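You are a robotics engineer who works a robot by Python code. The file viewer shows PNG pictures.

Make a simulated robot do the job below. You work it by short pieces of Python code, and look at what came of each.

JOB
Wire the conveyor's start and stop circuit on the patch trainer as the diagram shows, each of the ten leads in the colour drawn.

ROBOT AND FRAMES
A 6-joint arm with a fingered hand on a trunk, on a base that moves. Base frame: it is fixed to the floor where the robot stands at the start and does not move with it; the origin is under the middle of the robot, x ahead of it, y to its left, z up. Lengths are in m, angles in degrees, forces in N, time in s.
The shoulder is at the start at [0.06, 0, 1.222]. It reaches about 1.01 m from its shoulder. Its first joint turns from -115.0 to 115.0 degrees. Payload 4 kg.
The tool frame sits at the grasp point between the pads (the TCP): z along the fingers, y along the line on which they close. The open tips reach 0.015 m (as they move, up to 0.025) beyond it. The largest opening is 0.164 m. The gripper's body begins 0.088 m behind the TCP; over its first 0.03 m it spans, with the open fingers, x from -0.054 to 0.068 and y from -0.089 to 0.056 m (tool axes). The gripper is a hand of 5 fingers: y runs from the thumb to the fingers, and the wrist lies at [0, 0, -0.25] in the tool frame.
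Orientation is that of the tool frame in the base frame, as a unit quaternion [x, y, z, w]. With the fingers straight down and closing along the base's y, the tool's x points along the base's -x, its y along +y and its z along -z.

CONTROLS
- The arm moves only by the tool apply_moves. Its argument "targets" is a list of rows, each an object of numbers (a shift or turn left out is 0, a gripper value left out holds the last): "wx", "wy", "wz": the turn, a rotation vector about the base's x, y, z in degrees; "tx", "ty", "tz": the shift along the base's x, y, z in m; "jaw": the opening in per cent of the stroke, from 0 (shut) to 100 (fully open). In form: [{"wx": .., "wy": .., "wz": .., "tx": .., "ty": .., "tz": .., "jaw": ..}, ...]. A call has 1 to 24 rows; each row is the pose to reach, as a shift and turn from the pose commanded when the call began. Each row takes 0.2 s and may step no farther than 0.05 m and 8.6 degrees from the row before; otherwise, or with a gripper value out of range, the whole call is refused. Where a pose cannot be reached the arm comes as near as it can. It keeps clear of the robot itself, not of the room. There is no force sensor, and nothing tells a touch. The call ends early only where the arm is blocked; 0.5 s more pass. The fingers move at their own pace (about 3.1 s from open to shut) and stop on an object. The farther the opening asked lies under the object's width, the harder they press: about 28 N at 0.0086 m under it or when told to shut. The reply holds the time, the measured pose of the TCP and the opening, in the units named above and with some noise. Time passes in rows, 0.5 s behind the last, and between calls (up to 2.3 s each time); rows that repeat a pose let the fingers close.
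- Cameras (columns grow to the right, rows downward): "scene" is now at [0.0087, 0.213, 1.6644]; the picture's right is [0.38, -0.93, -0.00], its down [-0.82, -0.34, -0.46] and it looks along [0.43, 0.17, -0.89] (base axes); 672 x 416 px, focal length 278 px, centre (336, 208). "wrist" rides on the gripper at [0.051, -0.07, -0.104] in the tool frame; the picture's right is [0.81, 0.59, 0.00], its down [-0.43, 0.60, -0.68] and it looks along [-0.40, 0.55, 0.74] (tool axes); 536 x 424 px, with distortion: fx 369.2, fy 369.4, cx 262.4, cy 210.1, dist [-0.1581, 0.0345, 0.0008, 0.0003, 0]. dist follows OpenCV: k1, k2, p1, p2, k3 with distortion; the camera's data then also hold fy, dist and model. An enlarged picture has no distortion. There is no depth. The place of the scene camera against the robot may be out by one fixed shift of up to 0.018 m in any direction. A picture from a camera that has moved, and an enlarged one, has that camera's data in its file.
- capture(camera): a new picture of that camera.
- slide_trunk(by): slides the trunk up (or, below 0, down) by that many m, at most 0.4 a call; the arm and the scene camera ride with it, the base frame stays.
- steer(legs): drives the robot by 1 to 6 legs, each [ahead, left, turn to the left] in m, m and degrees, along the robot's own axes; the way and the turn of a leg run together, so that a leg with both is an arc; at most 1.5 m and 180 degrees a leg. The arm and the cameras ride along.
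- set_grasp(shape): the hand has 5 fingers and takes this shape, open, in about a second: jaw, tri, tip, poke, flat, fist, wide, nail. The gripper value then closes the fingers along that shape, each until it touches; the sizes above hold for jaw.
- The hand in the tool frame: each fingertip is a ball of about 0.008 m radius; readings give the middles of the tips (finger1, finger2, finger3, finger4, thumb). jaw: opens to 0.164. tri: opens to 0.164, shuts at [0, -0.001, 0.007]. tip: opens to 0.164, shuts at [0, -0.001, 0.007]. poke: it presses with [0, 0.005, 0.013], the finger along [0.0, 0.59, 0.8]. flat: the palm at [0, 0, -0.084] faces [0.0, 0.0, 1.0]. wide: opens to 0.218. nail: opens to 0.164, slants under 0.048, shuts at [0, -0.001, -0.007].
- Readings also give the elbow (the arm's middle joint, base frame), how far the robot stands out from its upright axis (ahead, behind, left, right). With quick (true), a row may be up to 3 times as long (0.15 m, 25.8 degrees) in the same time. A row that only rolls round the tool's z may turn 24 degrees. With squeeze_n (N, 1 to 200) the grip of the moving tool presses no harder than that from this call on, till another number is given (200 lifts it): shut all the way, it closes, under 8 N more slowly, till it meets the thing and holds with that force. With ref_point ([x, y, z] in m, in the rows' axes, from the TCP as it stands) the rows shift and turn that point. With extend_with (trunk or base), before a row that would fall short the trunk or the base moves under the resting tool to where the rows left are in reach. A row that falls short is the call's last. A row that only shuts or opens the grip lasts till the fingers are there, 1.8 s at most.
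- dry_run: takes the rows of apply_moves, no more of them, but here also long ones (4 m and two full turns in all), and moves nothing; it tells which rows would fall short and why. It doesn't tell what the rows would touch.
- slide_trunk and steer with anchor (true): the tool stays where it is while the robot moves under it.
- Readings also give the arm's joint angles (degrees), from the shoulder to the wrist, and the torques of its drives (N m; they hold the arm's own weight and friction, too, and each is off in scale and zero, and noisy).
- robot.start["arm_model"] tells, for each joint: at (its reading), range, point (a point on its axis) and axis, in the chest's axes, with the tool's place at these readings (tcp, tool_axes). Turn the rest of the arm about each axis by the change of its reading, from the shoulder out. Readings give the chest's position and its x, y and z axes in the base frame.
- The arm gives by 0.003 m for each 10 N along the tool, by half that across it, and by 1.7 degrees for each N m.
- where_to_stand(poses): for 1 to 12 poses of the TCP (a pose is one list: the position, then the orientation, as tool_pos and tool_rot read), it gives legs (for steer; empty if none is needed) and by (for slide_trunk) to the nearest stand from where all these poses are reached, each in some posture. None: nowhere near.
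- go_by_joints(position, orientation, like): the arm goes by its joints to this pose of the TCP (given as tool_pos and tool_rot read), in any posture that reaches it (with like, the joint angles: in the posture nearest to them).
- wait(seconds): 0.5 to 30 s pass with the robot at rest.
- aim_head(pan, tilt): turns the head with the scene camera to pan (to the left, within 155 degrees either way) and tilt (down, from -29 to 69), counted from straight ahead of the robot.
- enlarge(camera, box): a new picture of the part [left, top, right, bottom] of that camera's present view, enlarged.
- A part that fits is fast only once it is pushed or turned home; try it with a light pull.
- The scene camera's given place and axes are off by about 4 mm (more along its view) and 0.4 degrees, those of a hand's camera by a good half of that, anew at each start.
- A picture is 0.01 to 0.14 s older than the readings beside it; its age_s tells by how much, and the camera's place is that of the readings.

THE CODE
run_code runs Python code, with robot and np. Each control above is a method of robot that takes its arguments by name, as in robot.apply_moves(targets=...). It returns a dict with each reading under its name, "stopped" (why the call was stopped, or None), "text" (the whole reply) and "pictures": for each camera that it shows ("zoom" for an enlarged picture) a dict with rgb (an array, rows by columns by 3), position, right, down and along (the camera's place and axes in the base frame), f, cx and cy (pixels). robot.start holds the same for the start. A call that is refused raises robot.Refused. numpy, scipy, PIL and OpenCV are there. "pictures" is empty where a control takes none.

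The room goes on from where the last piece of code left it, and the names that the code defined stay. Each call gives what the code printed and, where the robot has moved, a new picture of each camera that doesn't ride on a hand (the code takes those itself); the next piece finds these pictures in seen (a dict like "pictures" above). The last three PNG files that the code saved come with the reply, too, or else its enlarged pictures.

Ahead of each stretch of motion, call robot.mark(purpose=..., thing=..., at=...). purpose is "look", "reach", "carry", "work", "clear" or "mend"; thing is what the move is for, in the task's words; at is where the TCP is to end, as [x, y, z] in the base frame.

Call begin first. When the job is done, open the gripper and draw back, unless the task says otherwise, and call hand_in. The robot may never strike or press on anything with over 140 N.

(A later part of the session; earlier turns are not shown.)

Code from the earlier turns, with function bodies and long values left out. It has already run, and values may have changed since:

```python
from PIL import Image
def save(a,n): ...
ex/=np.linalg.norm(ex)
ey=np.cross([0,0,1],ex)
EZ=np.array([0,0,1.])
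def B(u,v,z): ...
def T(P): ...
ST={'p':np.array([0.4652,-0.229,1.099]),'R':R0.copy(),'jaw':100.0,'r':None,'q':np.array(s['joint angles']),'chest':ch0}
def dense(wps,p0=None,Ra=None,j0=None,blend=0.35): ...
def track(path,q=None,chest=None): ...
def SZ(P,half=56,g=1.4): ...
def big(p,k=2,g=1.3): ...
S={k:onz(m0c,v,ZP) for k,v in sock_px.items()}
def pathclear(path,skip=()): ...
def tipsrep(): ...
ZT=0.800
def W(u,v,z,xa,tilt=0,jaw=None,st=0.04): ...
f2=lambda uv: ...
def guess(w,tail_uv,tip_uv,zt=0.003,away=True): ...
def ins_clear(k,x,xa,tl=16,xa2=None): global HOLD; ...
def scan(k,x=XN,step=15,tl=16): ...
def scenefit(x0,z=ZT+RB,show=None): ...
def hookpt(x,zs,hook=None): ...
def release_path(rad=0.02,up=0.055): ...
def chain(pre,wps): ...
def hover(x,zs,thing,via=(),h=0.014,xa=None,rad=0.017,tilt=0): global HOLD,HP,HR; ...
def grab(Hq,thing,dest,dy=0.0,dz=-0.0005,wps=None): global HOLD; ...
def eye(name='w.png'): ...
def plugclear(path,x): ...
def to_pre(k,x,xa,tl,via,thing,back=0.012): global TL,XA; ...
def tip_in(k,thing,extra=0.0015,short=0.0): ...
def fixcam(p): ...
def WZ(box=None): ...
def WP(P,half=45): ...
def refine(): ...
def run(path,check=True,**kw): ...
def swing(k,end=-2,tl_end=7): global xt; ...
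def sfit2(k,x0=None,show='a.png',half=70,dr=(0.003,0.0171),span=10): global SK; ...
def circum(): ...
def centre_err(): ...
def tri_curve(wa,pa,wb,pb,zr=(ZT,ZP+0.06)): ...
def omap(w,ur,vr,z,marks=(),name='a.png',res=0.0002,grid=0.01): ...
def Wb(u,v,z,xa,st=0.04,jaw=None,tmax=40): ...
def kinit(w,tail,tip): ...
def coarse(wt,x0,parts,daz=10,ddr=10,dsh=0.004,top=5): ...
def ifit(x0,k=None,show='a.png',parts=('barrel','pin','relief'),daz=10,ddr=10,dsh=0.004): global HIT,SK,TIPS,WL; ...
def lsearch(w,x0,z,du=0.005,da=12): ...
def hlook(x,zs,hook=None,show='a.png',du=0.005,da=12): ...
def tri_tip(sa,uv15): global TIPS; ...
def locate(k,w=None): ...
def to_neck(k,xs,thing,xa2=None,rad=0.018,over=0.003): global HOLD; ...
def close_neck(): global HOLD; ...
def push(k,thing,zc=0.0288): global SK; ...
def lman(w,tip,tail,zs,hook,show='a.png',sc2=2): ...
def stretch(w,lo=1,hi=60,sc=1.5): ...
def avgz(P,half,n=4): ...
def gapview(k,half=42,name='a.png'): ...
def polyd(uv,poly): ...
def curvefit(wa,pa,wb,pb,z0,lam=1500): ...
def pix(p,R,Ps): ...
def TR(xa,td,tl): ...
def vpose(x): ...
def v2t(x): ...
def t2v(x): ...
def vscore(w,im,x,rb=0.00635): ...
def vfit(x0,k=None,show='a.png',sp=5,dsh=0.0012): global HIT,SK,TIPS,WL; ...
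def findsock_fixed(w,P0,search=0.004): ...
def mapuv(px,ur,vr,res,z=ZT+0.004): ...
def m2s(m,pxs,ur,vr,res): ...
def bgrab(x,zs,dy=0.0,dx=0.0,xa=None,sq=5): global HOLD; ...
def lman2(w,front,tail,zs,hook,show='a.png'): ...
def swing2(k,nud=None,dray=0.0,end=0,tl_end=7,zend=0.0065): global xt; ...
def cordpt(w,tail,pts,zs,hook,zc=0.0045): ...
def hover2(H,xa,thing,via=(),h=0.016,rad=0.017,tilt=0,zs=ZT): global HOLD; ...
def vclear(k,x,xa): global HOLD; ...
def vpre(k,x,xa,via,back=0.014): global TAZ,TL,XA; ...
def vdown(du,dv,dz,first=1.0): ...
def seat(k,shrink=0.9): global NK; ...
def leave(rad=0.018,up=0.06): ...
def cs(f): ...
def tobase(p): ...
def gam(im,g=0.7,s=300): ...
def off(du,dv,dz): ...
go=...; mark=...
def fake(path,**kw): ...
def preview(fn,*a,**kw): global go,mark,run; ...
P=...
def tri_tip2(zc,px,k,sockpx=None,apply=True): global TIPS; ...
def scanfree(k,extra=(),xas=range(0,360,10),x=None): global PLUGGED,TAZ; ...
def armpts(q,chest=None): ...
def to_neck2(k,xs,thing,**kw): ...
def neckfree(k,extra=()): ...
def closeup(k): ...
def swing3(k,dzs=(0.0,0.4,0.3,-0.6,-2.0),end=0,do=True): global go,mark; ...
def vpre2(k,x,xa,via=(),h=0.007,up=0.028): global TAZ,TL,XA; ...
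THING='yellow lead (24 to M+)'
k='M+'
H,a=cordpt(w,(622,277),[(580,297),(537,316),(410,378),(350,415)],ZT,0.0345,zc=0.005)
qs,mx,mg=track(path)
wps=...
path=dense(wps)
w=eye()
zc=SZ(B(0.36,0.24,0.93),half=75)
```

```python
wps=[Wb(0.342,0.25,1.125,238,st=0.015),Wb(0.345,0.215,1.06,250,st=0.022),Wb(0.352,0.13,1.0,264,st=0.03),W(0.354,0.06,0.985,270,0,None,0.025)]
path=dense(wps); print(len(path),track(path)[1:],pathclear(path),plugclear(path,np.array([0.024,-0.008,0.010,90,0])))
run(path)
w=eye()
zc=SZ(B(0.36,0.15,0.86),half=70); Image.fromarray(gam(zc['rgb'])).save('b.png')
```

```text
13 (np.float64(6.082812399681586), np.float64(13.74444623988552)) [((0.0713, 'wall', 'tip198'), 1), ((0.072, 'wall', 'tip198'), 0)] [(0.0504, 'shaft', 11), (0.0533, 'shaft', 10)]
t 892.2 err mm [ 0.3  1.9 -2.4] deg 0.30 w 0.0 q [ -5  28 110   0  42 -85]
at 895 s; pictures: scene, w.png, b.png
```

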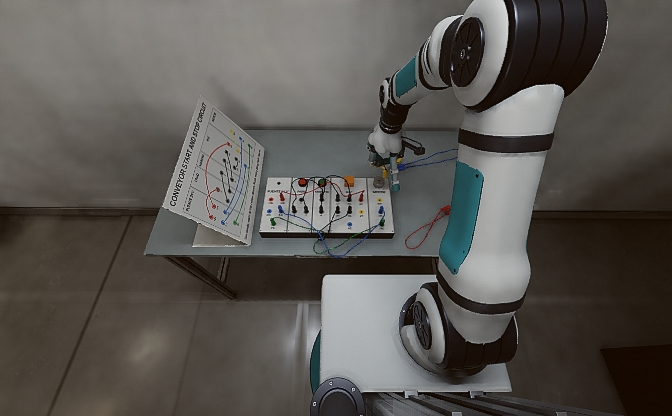

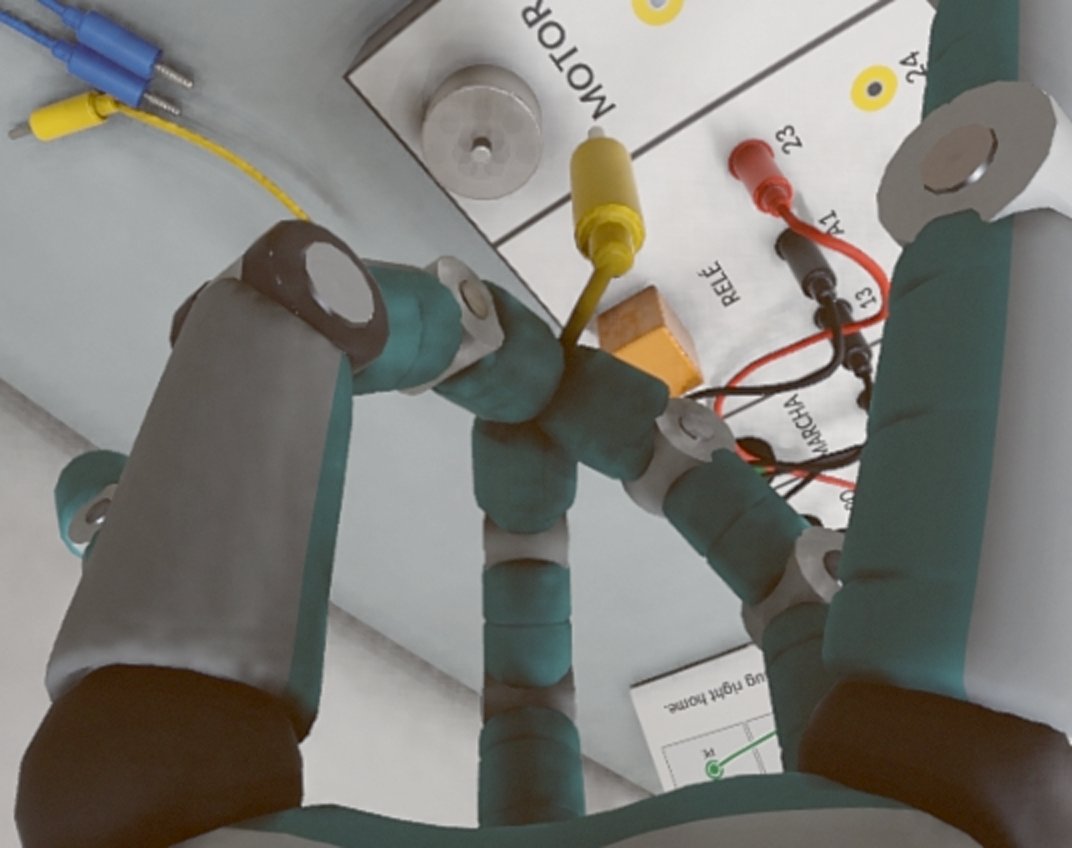

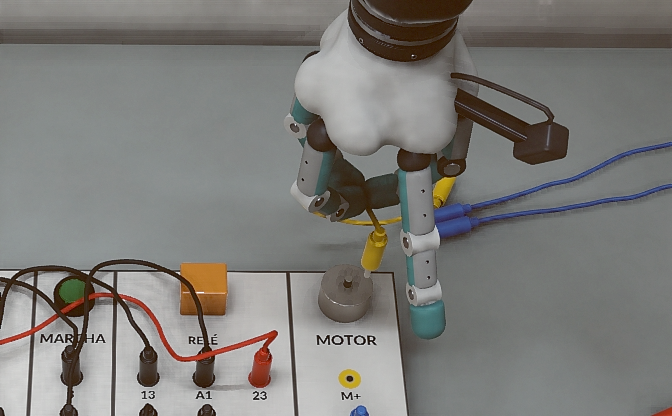

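```python
w=eye()
xt=vfit(guess(w,f2((615,260)),f2((596,130)),0.012,True),sp=8); xt=vfit(xt,sp=4)
for xa in (255,260,265,270,275,280,300,310): print(xa,vclear(k,xt,xa))
```

```text
tail [ 23.5 -10.1   7.4] droop,az [ 88.4 -42.1] sc 1.45 lean 1.8 dir -54
tail [ 23.8 -10.9   5.7] droop,az [ 88.6 -36.2] sc 1.48 lean 1.6 dir -59
255 ((-0.011, 'plug PER', 'tip-18', 3), 27)
260 ((-0.003, 'plug PER', 'f-18', 3), 27)
265 ((0.0049, 'plug PER', 'f-18', 3), 27)
270 ((0.0084, 'motor', 'f198', 3), 27)
275 ((0.0041, 'motor', 'tip198', 3), 27)
280 ((0.0007, 'motor', 'tip198', 3), 27)
300 ((0.003, 'motor', 'tip198', 3), 27)
310 ((0.0048, 'plug M-', 'f54', 5), 27)
at 895 s; pictures: w.png, a.png
```

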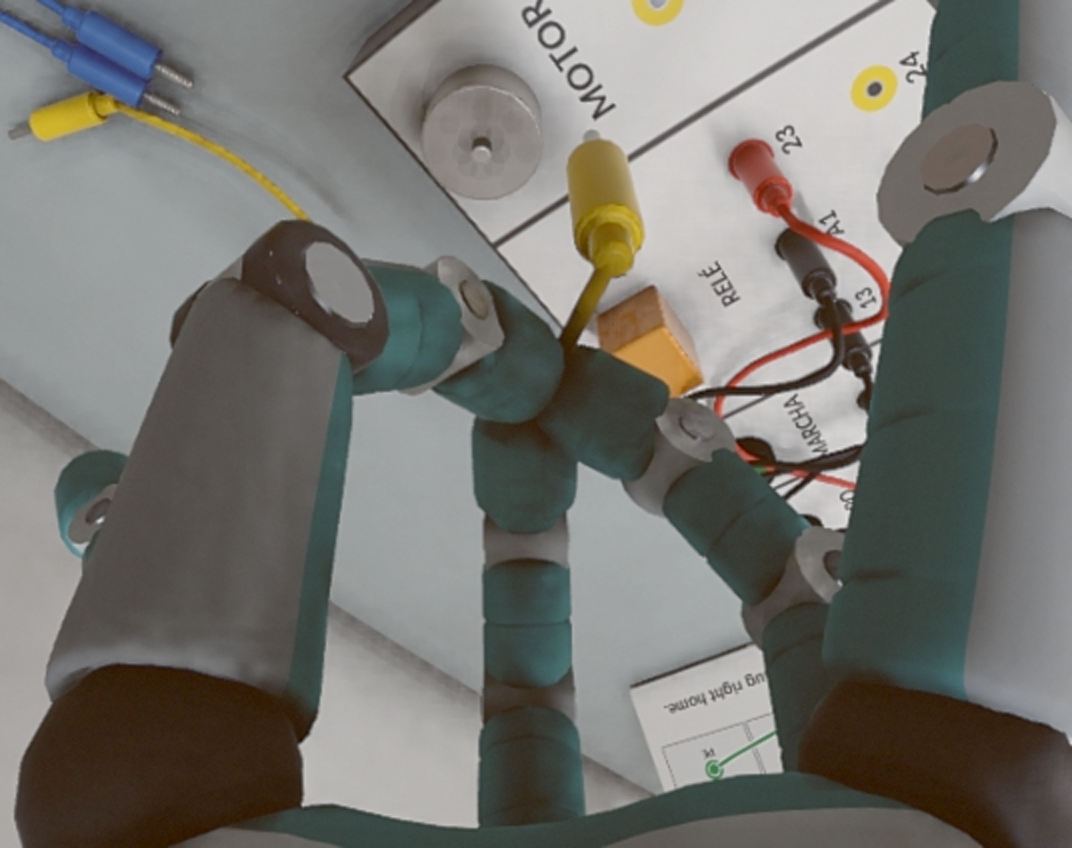

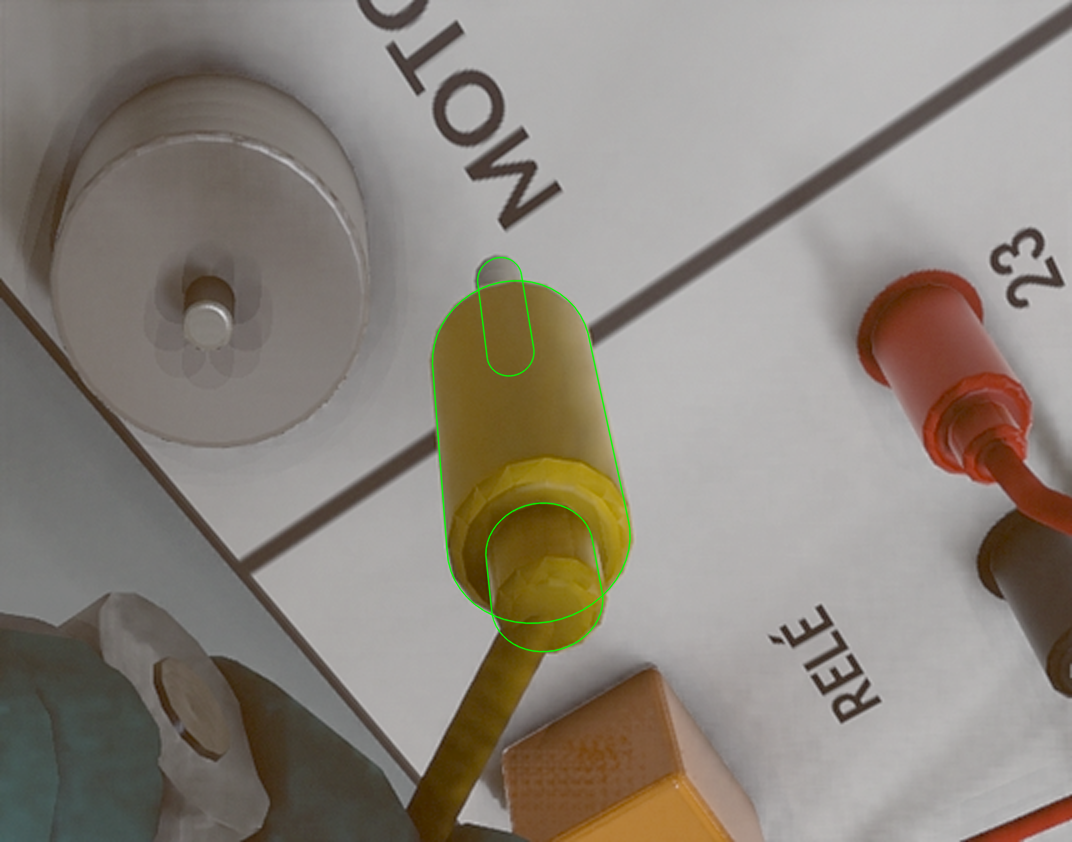

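```python
vpre2(k,xt,269,[W(0.353,0.045,0.955,269,0,None,0.02)],up=0.012)
```

```text
[0.3522 0.0315 0.9112] 5 (np.float64(3.0388726169660885), np.float64(31.109162230020345)) [((0.023, 'plug M-', 'tip-18'), 4), ((0.0307, 'plug M-', 'tip-18'), 3)] [(0.007, 'box', 4), (0.0168, 'box', 3)]
t 896.7 err mm [ 1.3  0.3 -1.2] deg 0.18 w 0.0 q [ -6  34 116   0  30 -83]
at 898 s; pictures: scene
```

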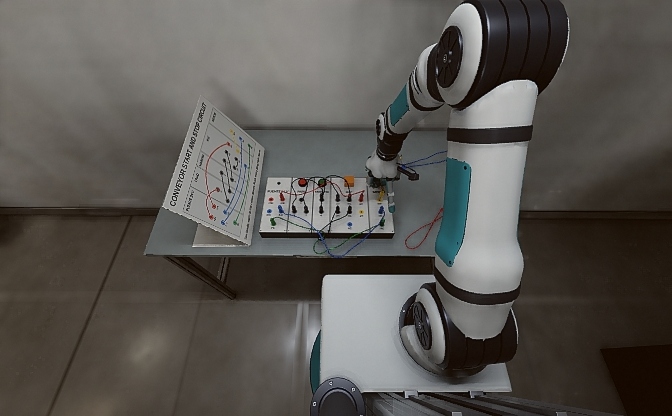

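```python
xt=vfit(xt,k,sp=5); xt=vfit(xt,k,sp=3)
zc=SZ(S[k]+np.array([0,0,0.02]),half=20); Image.fromarray(gam(zc['rgb'])).save('b.png')
w=eye()
```

```text
tail [ 23.8 -12.    4.9] droop,az [ 88.7 159.6] sc 1.39 lean 1.3 dir 104
 sock off [-0.1 -0.4] r 8.06 ok 0.65 | tip-sock [2.2 1.8 8.6] ray hit-sock [-0.4  3. ] tcp-sock [-9.1 24.6 65.4]
tail [ 23.5 -11.4   6.1] droop,az [ 88.8 171.9] sc 1.41 lean 1.2 dir 91
 sock off [-0.1 -0.4] r 8.06 ok 0.65 | tip-sock [1.9 2.  7.3] ray hit-sock [-0.3  3. ] tcp-sock [-9.1 24.6 65.4]
at 900 s; pictures: a.png, b.png, w.png
```

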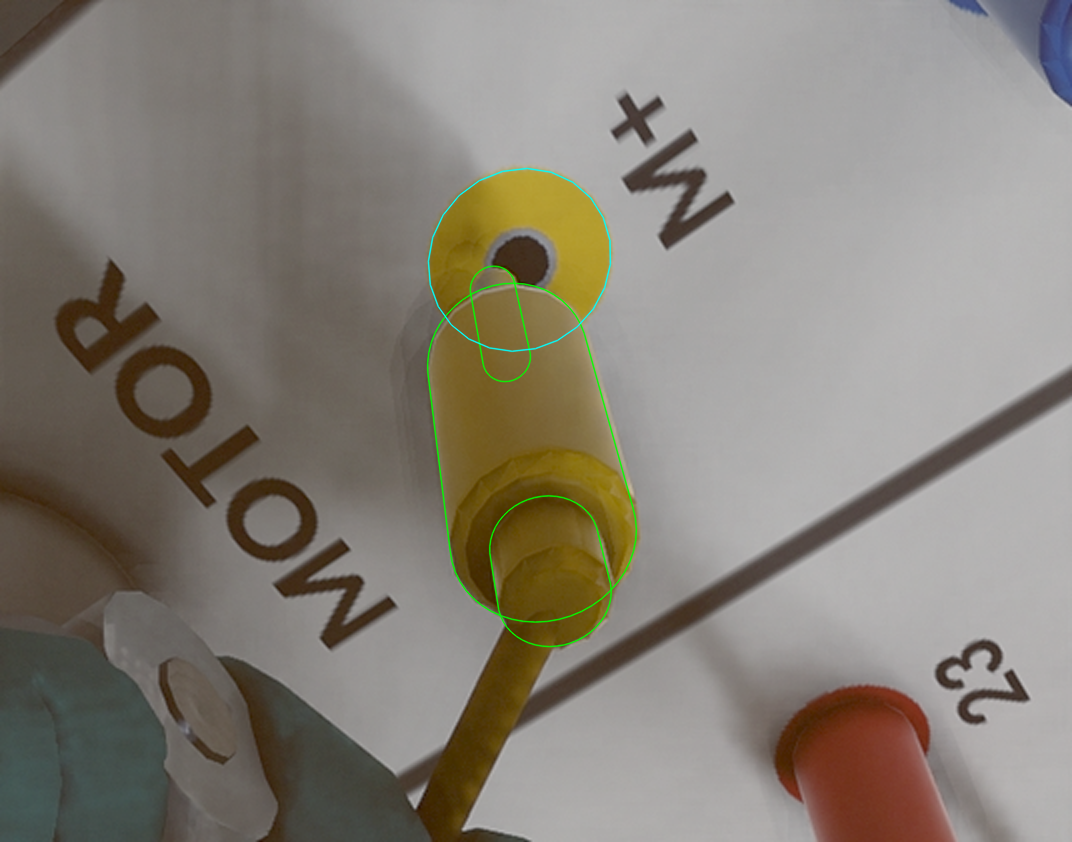

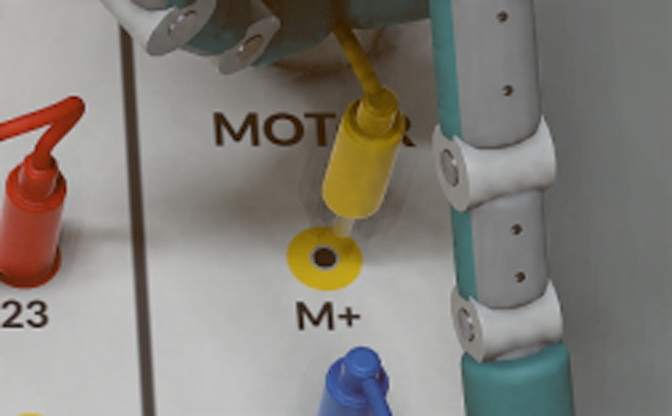

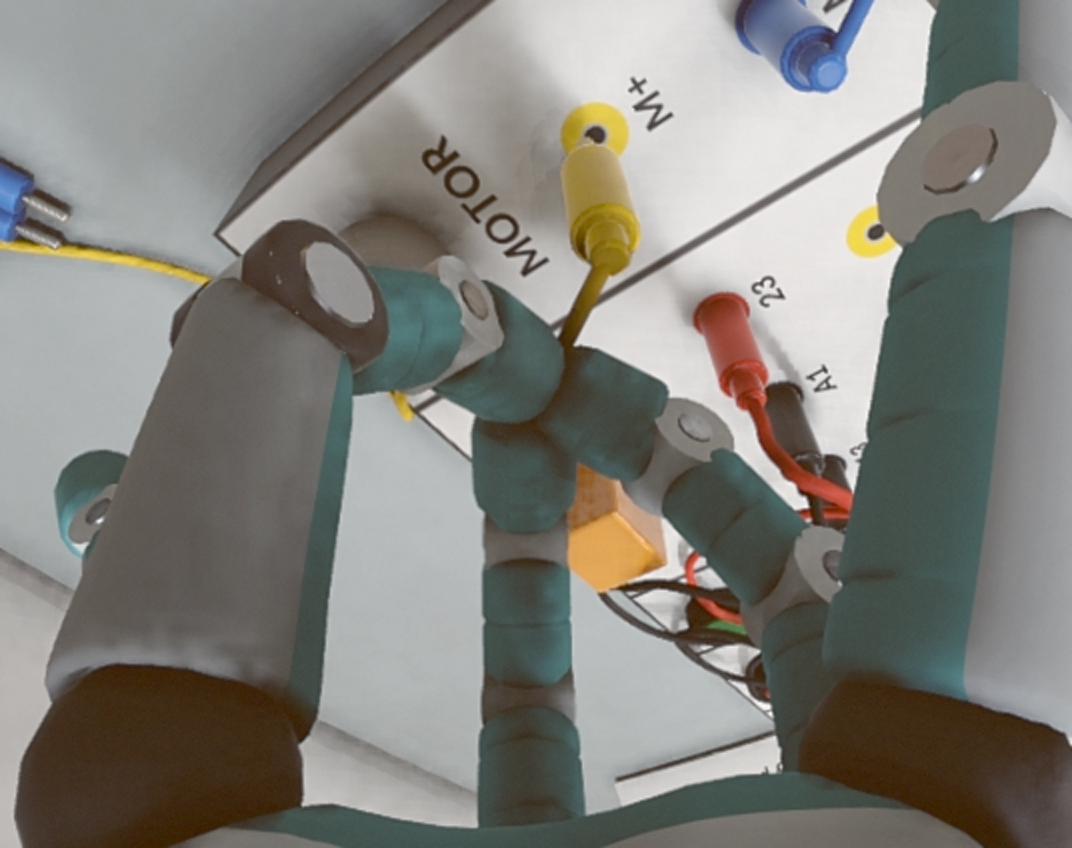

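```python
import inspect
d=tri_tip2(zc,(342,231),k,(324,258))
print(d)
print(P if 'P' in globals() else None)
```

```text
scene [2.7 1.4 8.8] wrist [2.5 1.7 9. ] dray mm -1.8
-0.0017560106229890793
[0.7997 0.4351 0.803 ]
at 900 s; pictures: none, as the robot has not moved
```

```python
d0,d1,d2=2.6,1.55,8.9
p=ST['p'].copy(); R=ST['R'].copy()
wps=[(p+(ex*-d0+ey*-d1-EZ*(d2-4))*.001,R,None,.003),(p+(ex*-d0+ey*-d1-EZ*(d2+3))*.001,R,None,.0025)]
mark('carry',THING,wps[-1][0]); go(wps)
xs=sfit2(k,dr=(0.001,0.012))
closeup(k)
```

```text
t 901.3 err mm [ 3.1  0.7 -0.8] deg 0.20 w 0.0 q [ -6  35 116   0  29 -83]
depth 6.8 lean [1.8 1.5] sc 1.31 r 8.11 ok 0.56 | rear-sock [-1.3 -1.1 39.2] tcp-sock [-10.1  22.7  54. ] neck in tool [23.8 -9.  11.1]
at 901 s; pictures: scene, a.png, b.png
```

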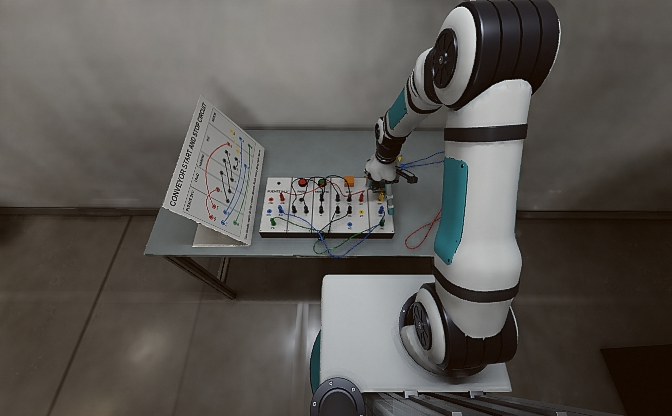

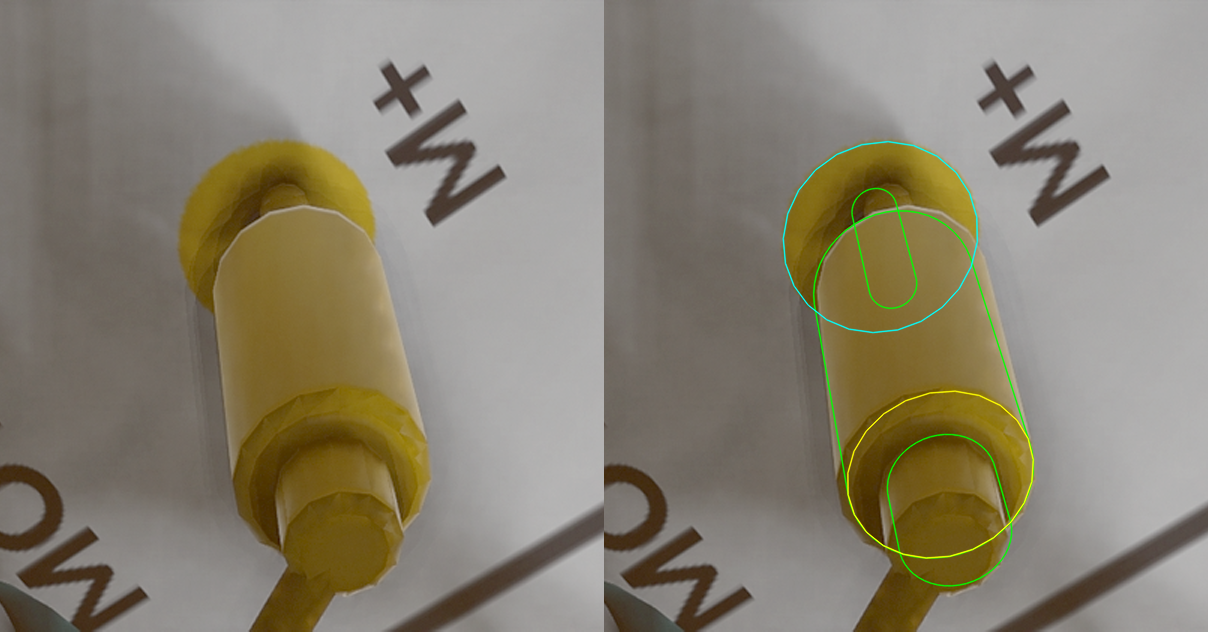

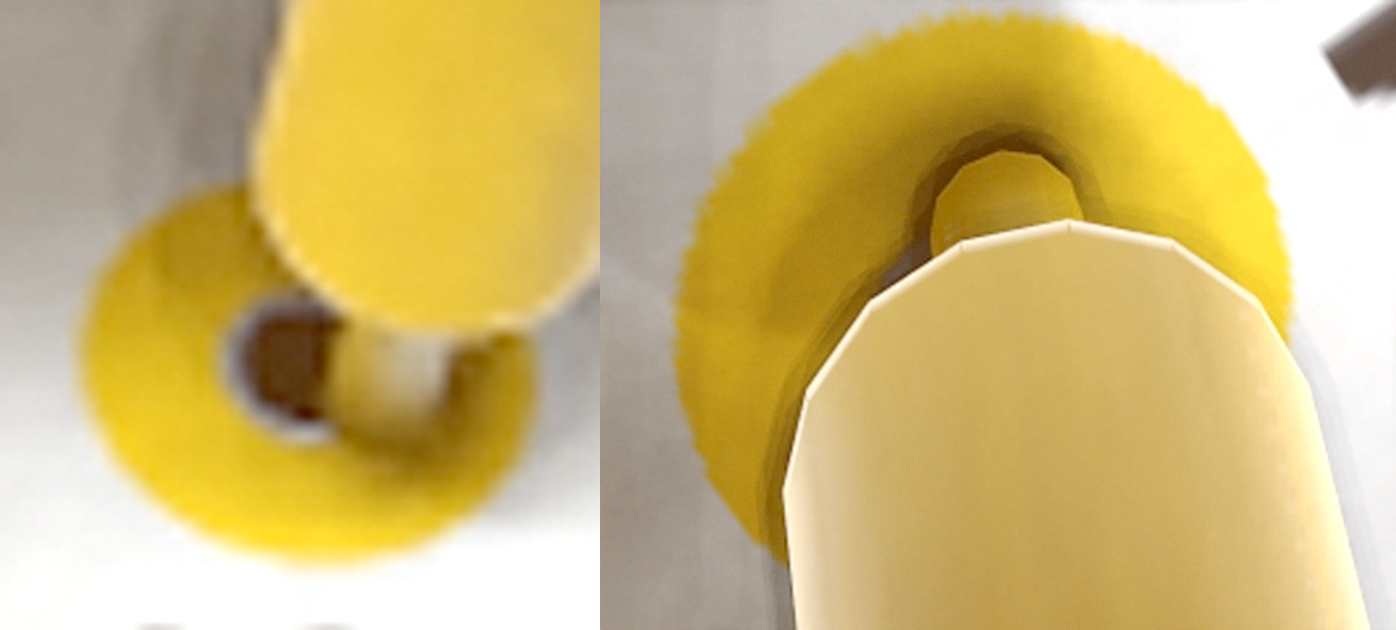

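```python
print(np.round(1000*(T(ST['pm'])-T(S[k])),1), np.round(1000*(T(ST['p'])-T(S[k])),1))
p=ST['p'].copy(); R=ST['R'].copy()
wps=[(p+EZ*0.0052,R,None,.003),(p+(ex*-3.0+ey*1.0+EZ*5.5)*.001,R,None,.003)]
mark('mend',THING,wps[-1][0]); go(wps)
print(np.round(1000*(T(ST['pm'])-T(S[k])),1))
xt=vfit(xt,k,sp=4)
closeup(k)
```

```text
[-10.1  23.1  54. ] [-13.1  22.4  54.8]
t 902.1 err mm [ 2.8 -0.  -0.1] deg 0.21 w 0.0 q [ -6  34 116   0  30 -82]
[-13.3  23.4  60.2]
tail [ 23.6 -11.3   6. ] droop,az [ 89.  175.7] sc 1.46 lean 1.0 dir 86
 sock off [-0.6  0.1] r 8.12 ok 0.53 | tip-sock [-1.6  0.5  2.2] ray hit-sock [-1.9  0.6] tcp-sock [-12.7  23.3  60.2]
at 904 s; pictures: scene, a.png, b.png
```

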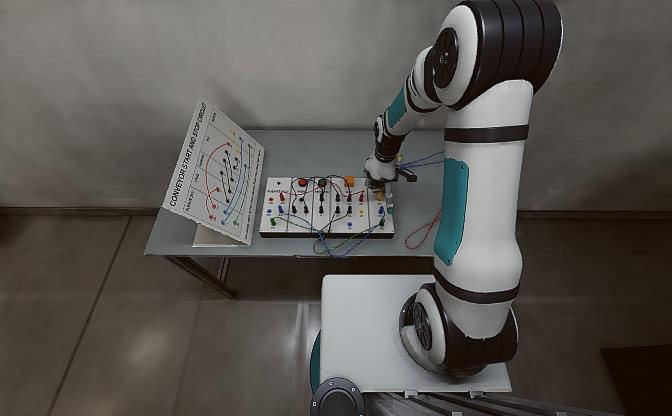

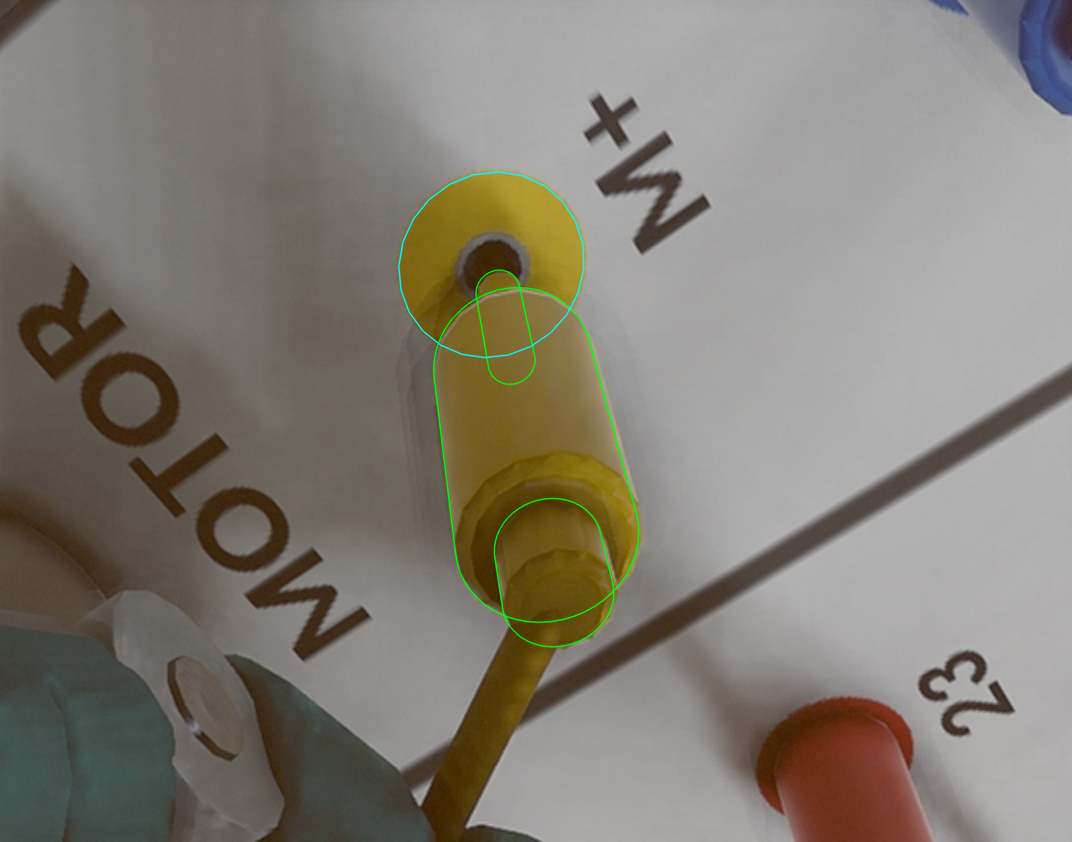

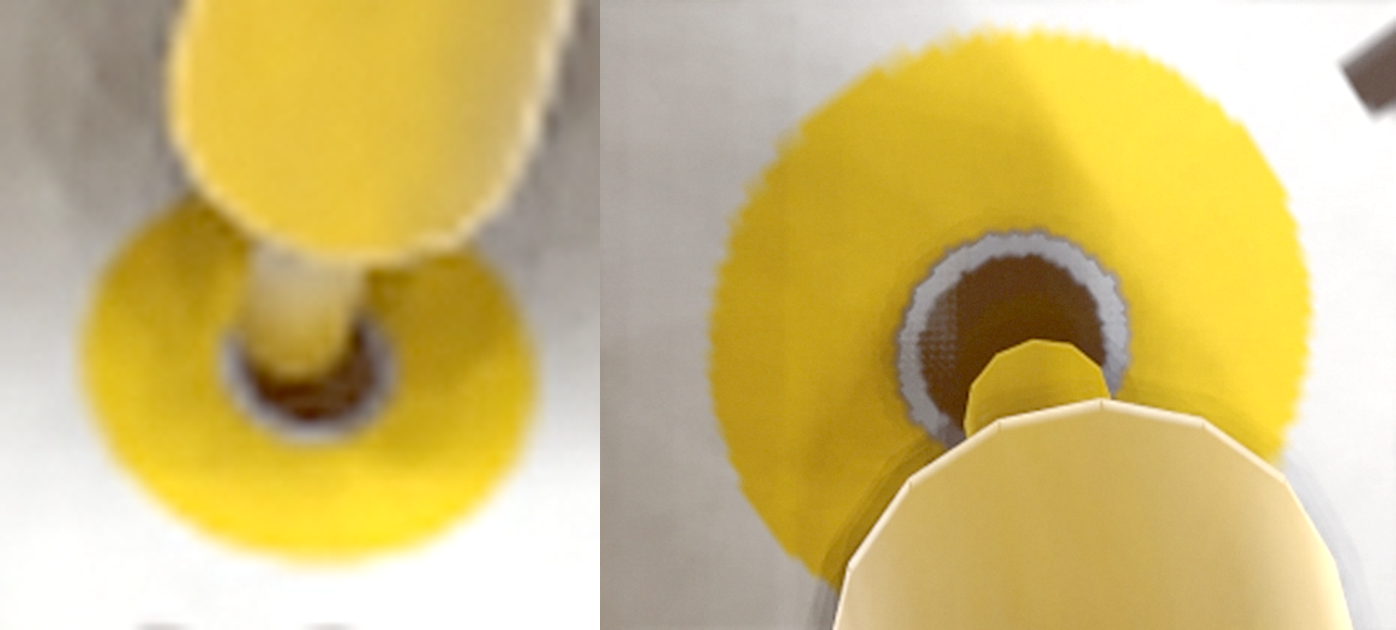

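```python
p=ST['p'].copy(); R=ST['R'].copy()
wps=[(p+(ex*3.0-EZ*0.3)*.001,R,None,.0035),(p+(ex*3.0-EZ*2.0)*.001,R,None,.002),(p+(ex*3.0-EZ*6.5)*.001,R,None,.0025)]
mark('carry',THING,wps[-1][0]); go(wps)
print(np.round(1000*(T(ST['pm'])-T(S[k])),1))
xs=sfit2(k,dr=(0.001,0.012))
closeup(k)
```

```text
t 904.8 err mm [ 1.1  1.7 -1.5] deg 0.24 w 0.0 q [ -6  36 116   0  29 -83]
[-12.   25.1  52.3]
depth 1.2 lean [-2.4  1. ] sc 1.54 r 8.09 ok 0.56 | rear-sock [ 2.  -0.8 44.7] tcp-sock [-10.9  24.4  52.3] neck in tool [ 25.1 -13.4   3.9]
at 905 s; pictures: scene, a.png, b.png
```

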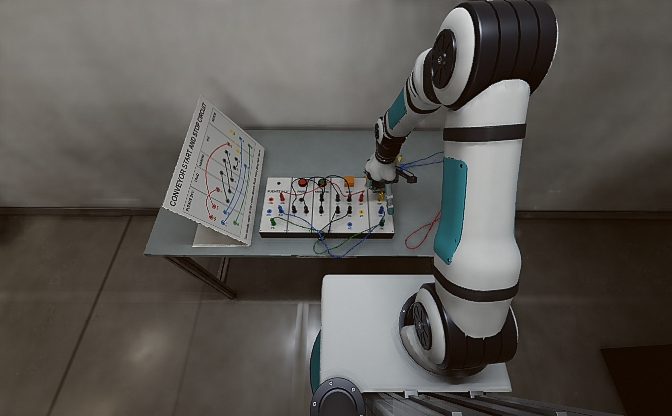

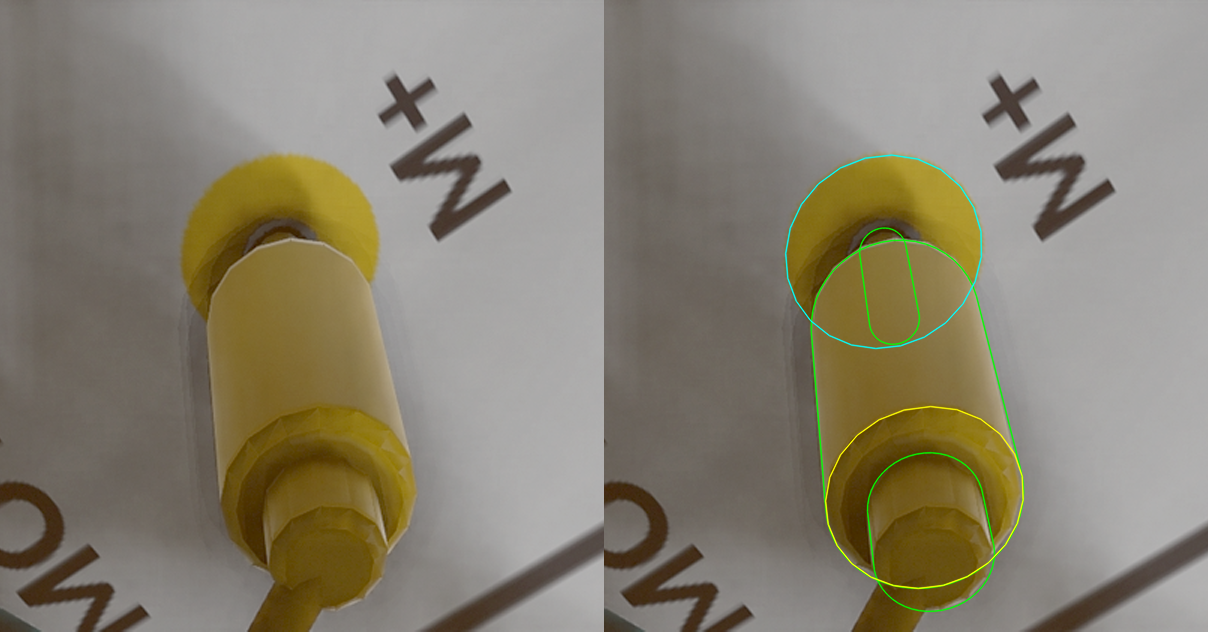

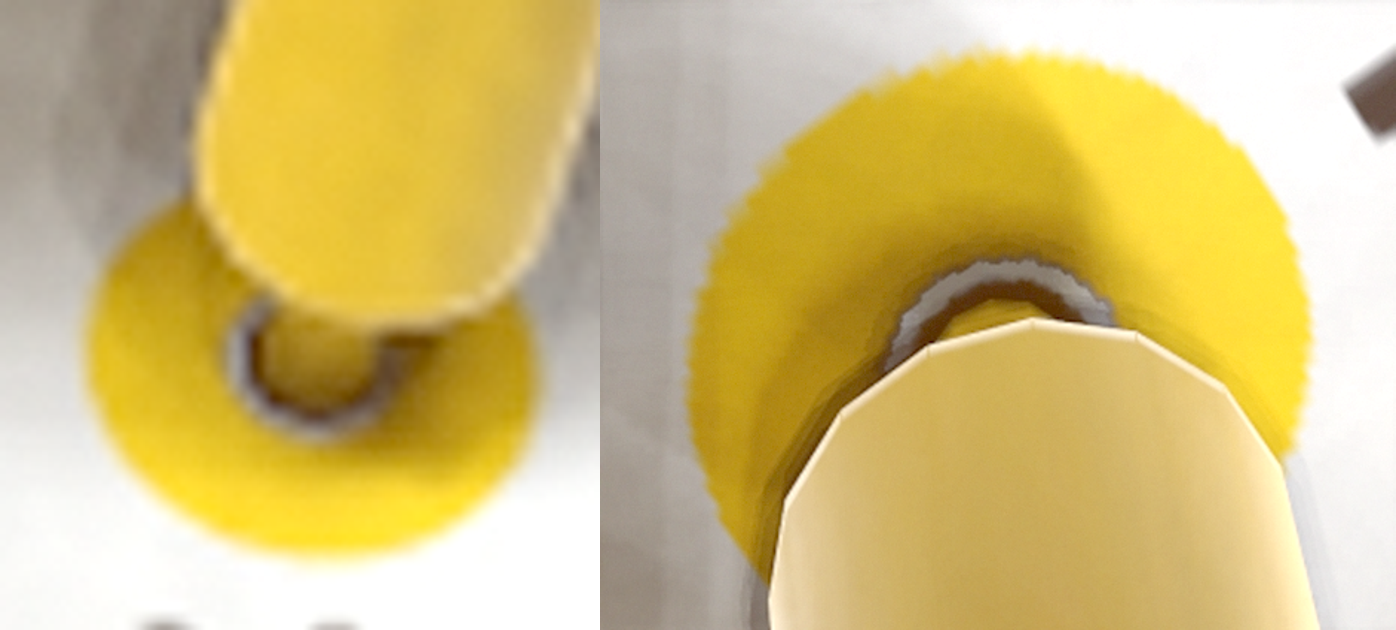

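```python
z_=SZ(S[k]+0.04*EZ+0.05*ey+0.03*ex,70); save(big(z_,1.5,1.4),'a.png')
w=eye('w.png')
pth=to_neck2(k,xs,THING)
```

```text
[[-12.0, 22.8, 53.8], [-11.6, 21.8, 53.6], [-8.8, 15.7, 52.4], [-4.9, 6.8, 50.7], [-1.5, -0.8, 49.3]] [((0.0126, 'plug PER', 'tip-18'), 3), ((0.0129, 'plug PER', 'tip-18'), 4)]
at 905 s; pictures: a.png, w.png
```

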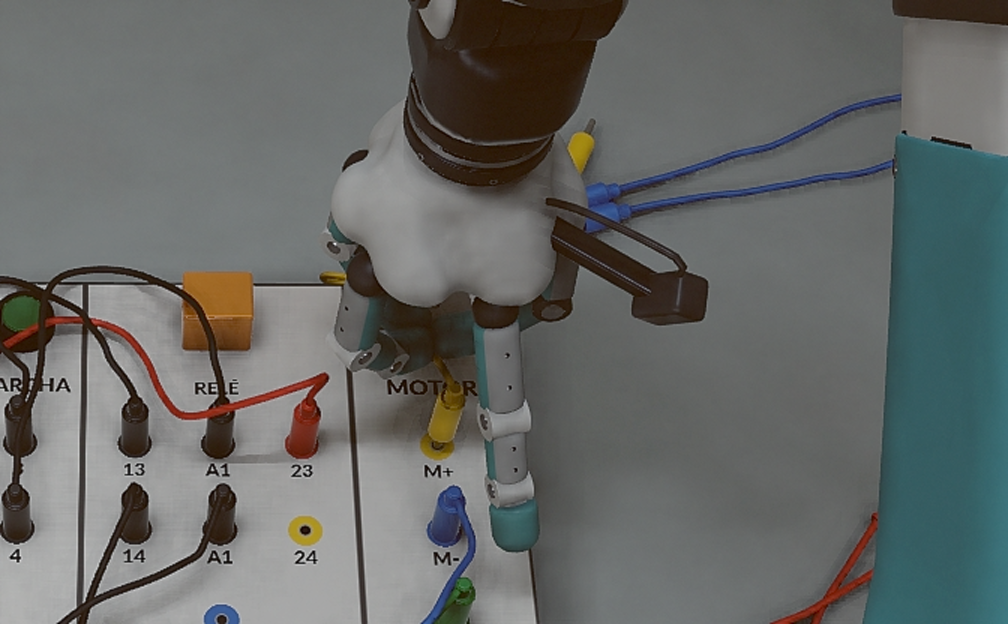

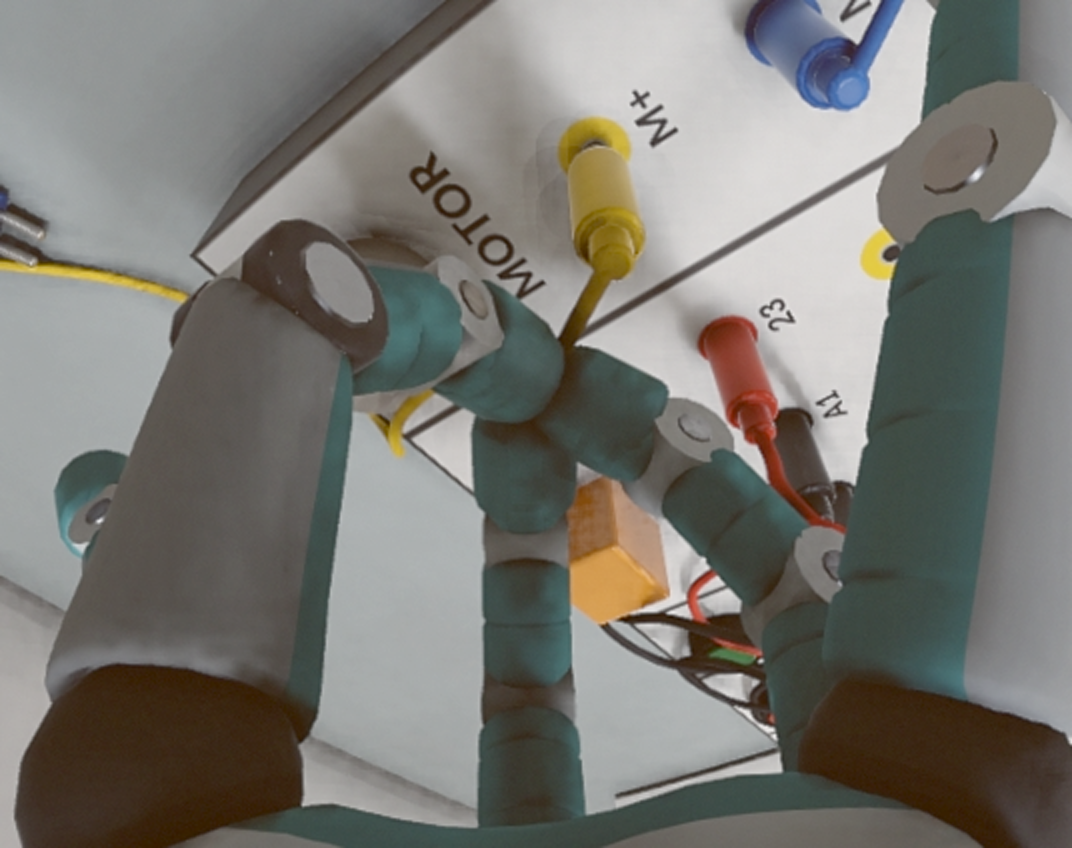

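```python
mark('reach',THING,pth[-1][0]); run(pth); HOLD=False
xs=sfit2(k,dr=(0.001,0.006)); w=eye()
```

```text
t 906.9 err mm [3.4 1.3 0.2] deg 0.18 w 0.0201 q [ -5  34 120   0  26 -84]
depth 3.4 lean [-6.5 -3. ] sc 1.15 r 8.21 ok 0.72 | rear-sock [ 5.1  2.3 42.2] tcp-sock [ 1.2  0.1 49.4] neck in tool [-2.5 -4.3  3.5]
at 907 s; pictures: scene, a.png, w.png
```

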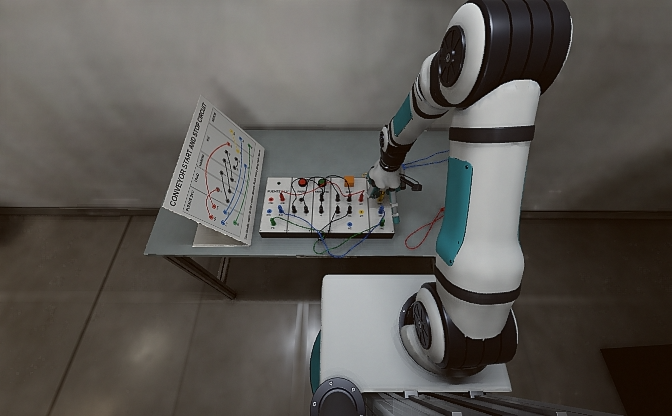

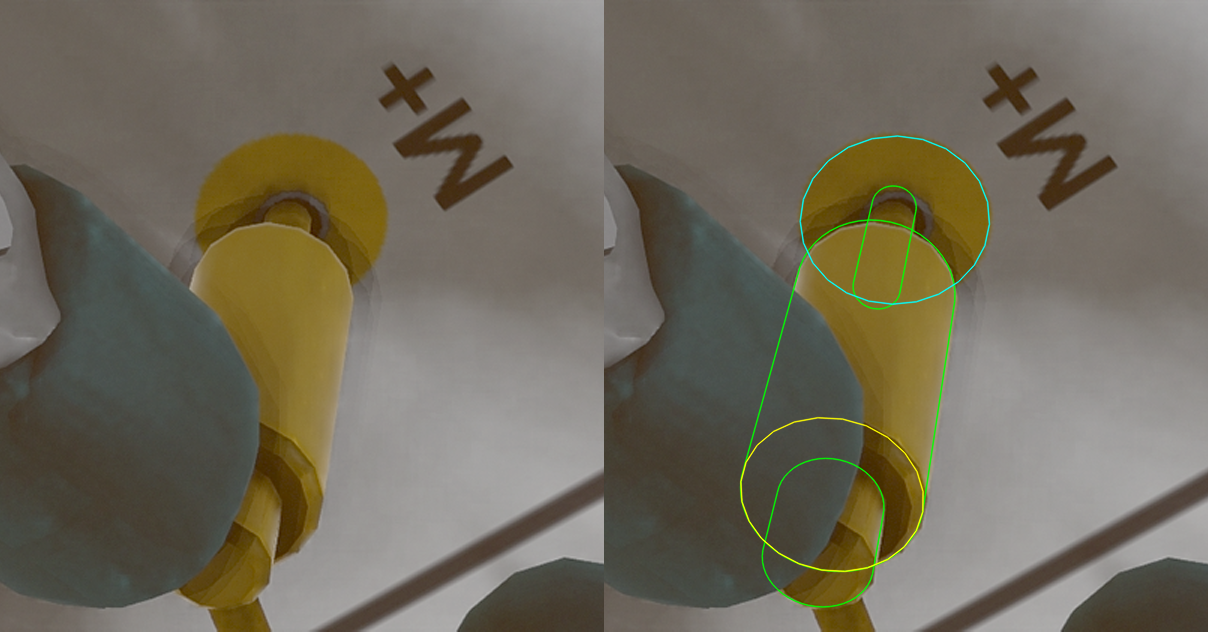

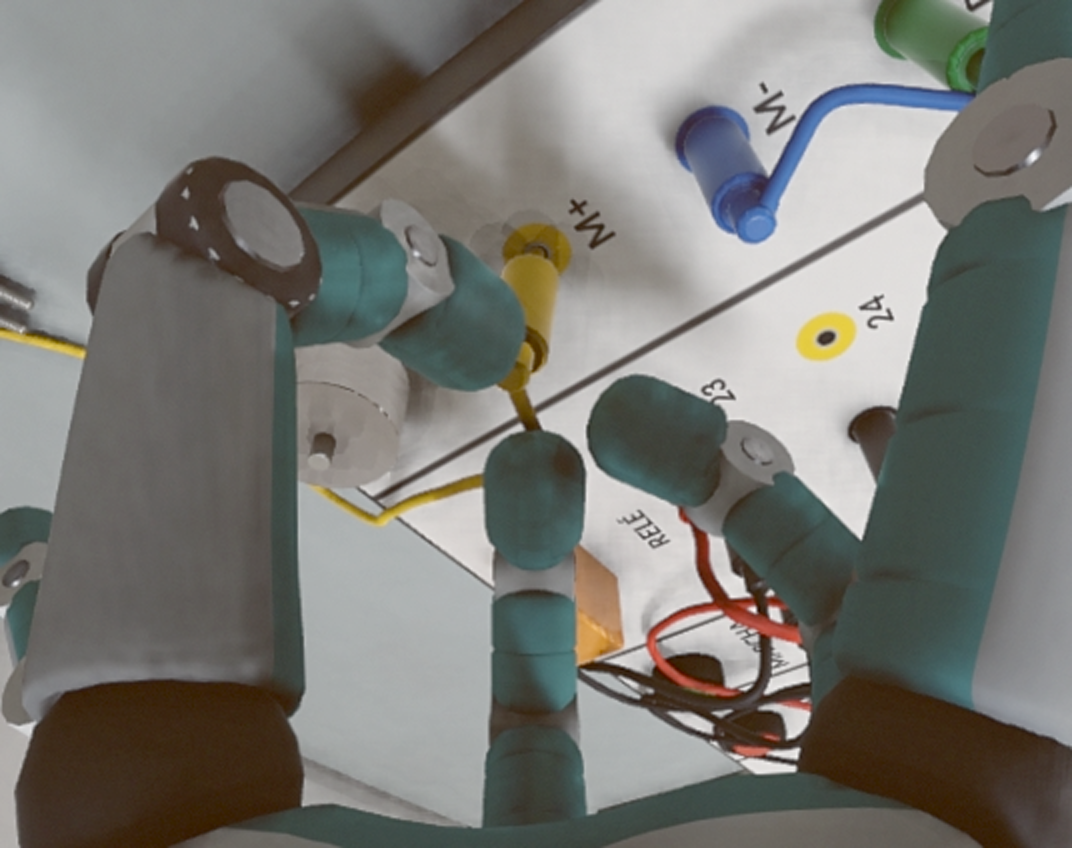

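```python
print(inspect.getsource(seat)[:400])
seat(k)
```

```text
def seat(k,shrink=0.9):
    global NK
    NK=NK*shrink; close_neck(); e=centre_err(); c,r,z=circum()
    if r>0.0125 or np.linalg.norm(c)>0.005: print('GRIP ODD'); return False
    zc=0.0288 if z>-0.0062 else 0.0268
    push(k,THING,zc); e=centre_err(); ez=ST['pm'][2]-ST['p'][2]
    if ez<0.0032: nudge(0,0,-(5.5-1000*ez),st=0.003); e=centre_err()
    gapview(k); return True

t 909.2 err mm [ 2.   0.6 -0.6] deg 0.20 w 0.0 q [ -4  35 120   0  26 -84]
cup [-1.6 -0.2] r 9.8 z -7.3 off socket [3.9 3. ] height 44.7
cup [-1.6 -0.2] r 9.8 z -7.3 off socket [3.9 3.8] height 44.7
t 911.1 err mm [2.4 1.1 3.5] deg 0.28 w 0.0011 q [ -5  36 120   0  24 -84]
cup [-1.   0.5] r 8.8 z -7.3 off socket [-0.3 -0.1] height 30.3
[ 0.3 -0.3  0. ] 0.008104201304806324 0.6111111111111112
at 911 s; pictures: scene, a.png
```

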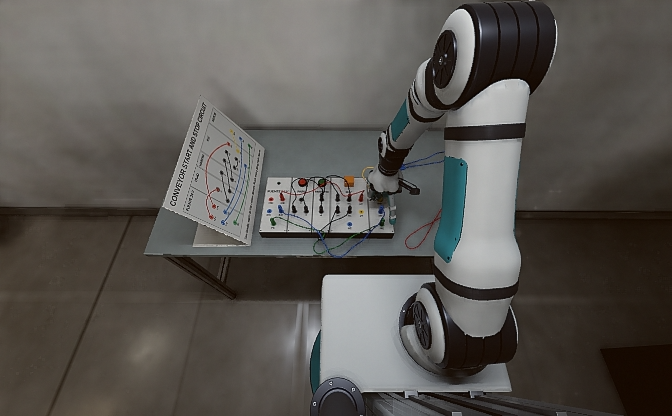

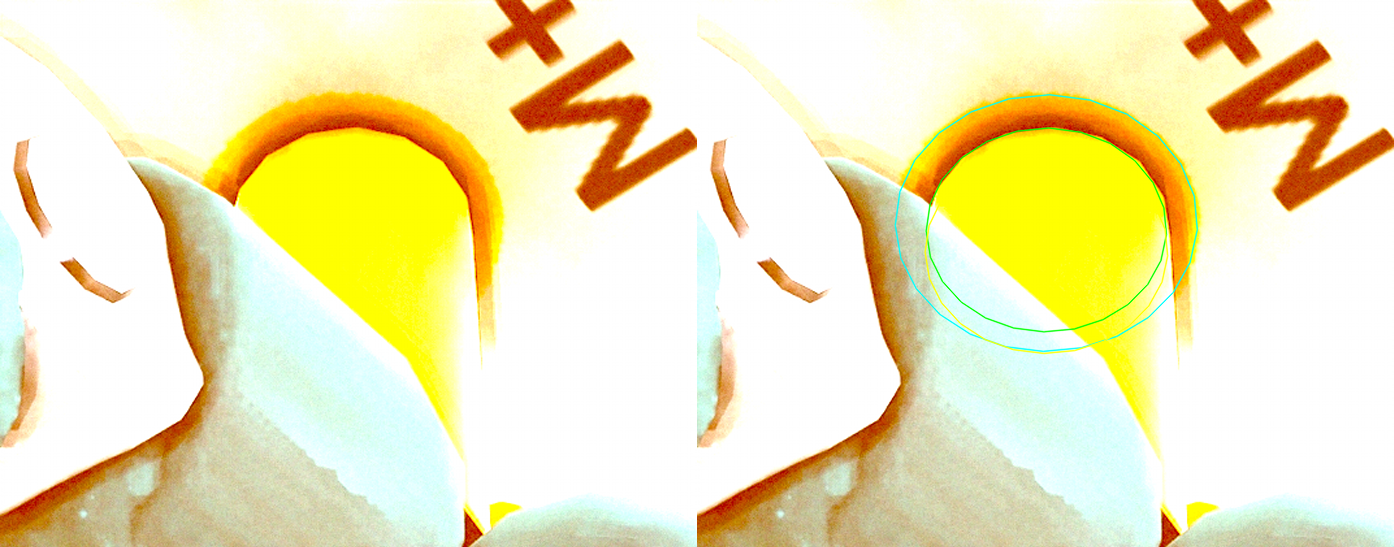

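```python
tipsrep(); print(ST['tips'])
w=WP(S[k]+0.015*EZ,70); save(big(w,1.5,1.8),'a.png'); closeup(k); w=eye()
```

```text
tips r [ 99.9   8.7   9.9 106.8   8.3] az [ -17.8   56.3  126.8 -162.2  -92.8] z [ 2.1 -7.5 -6.6 -1.5 -7.7] tcp [0.3625 0.0067 0.8748] tq [-1.2, -19.19, 0.19, -1.46]
[[ 0.0951 -0.0305  0.0021]
 [ 0.0048  0.0072 -0.0075]
 [-0.0059  0.0079 -0.0066]
 [-0.1017 -0.0327 -0.0015]
 [-0.0004 -0.0083 -0.0077]]
at 911 s; pictures: a.png, b.png, w.png
```

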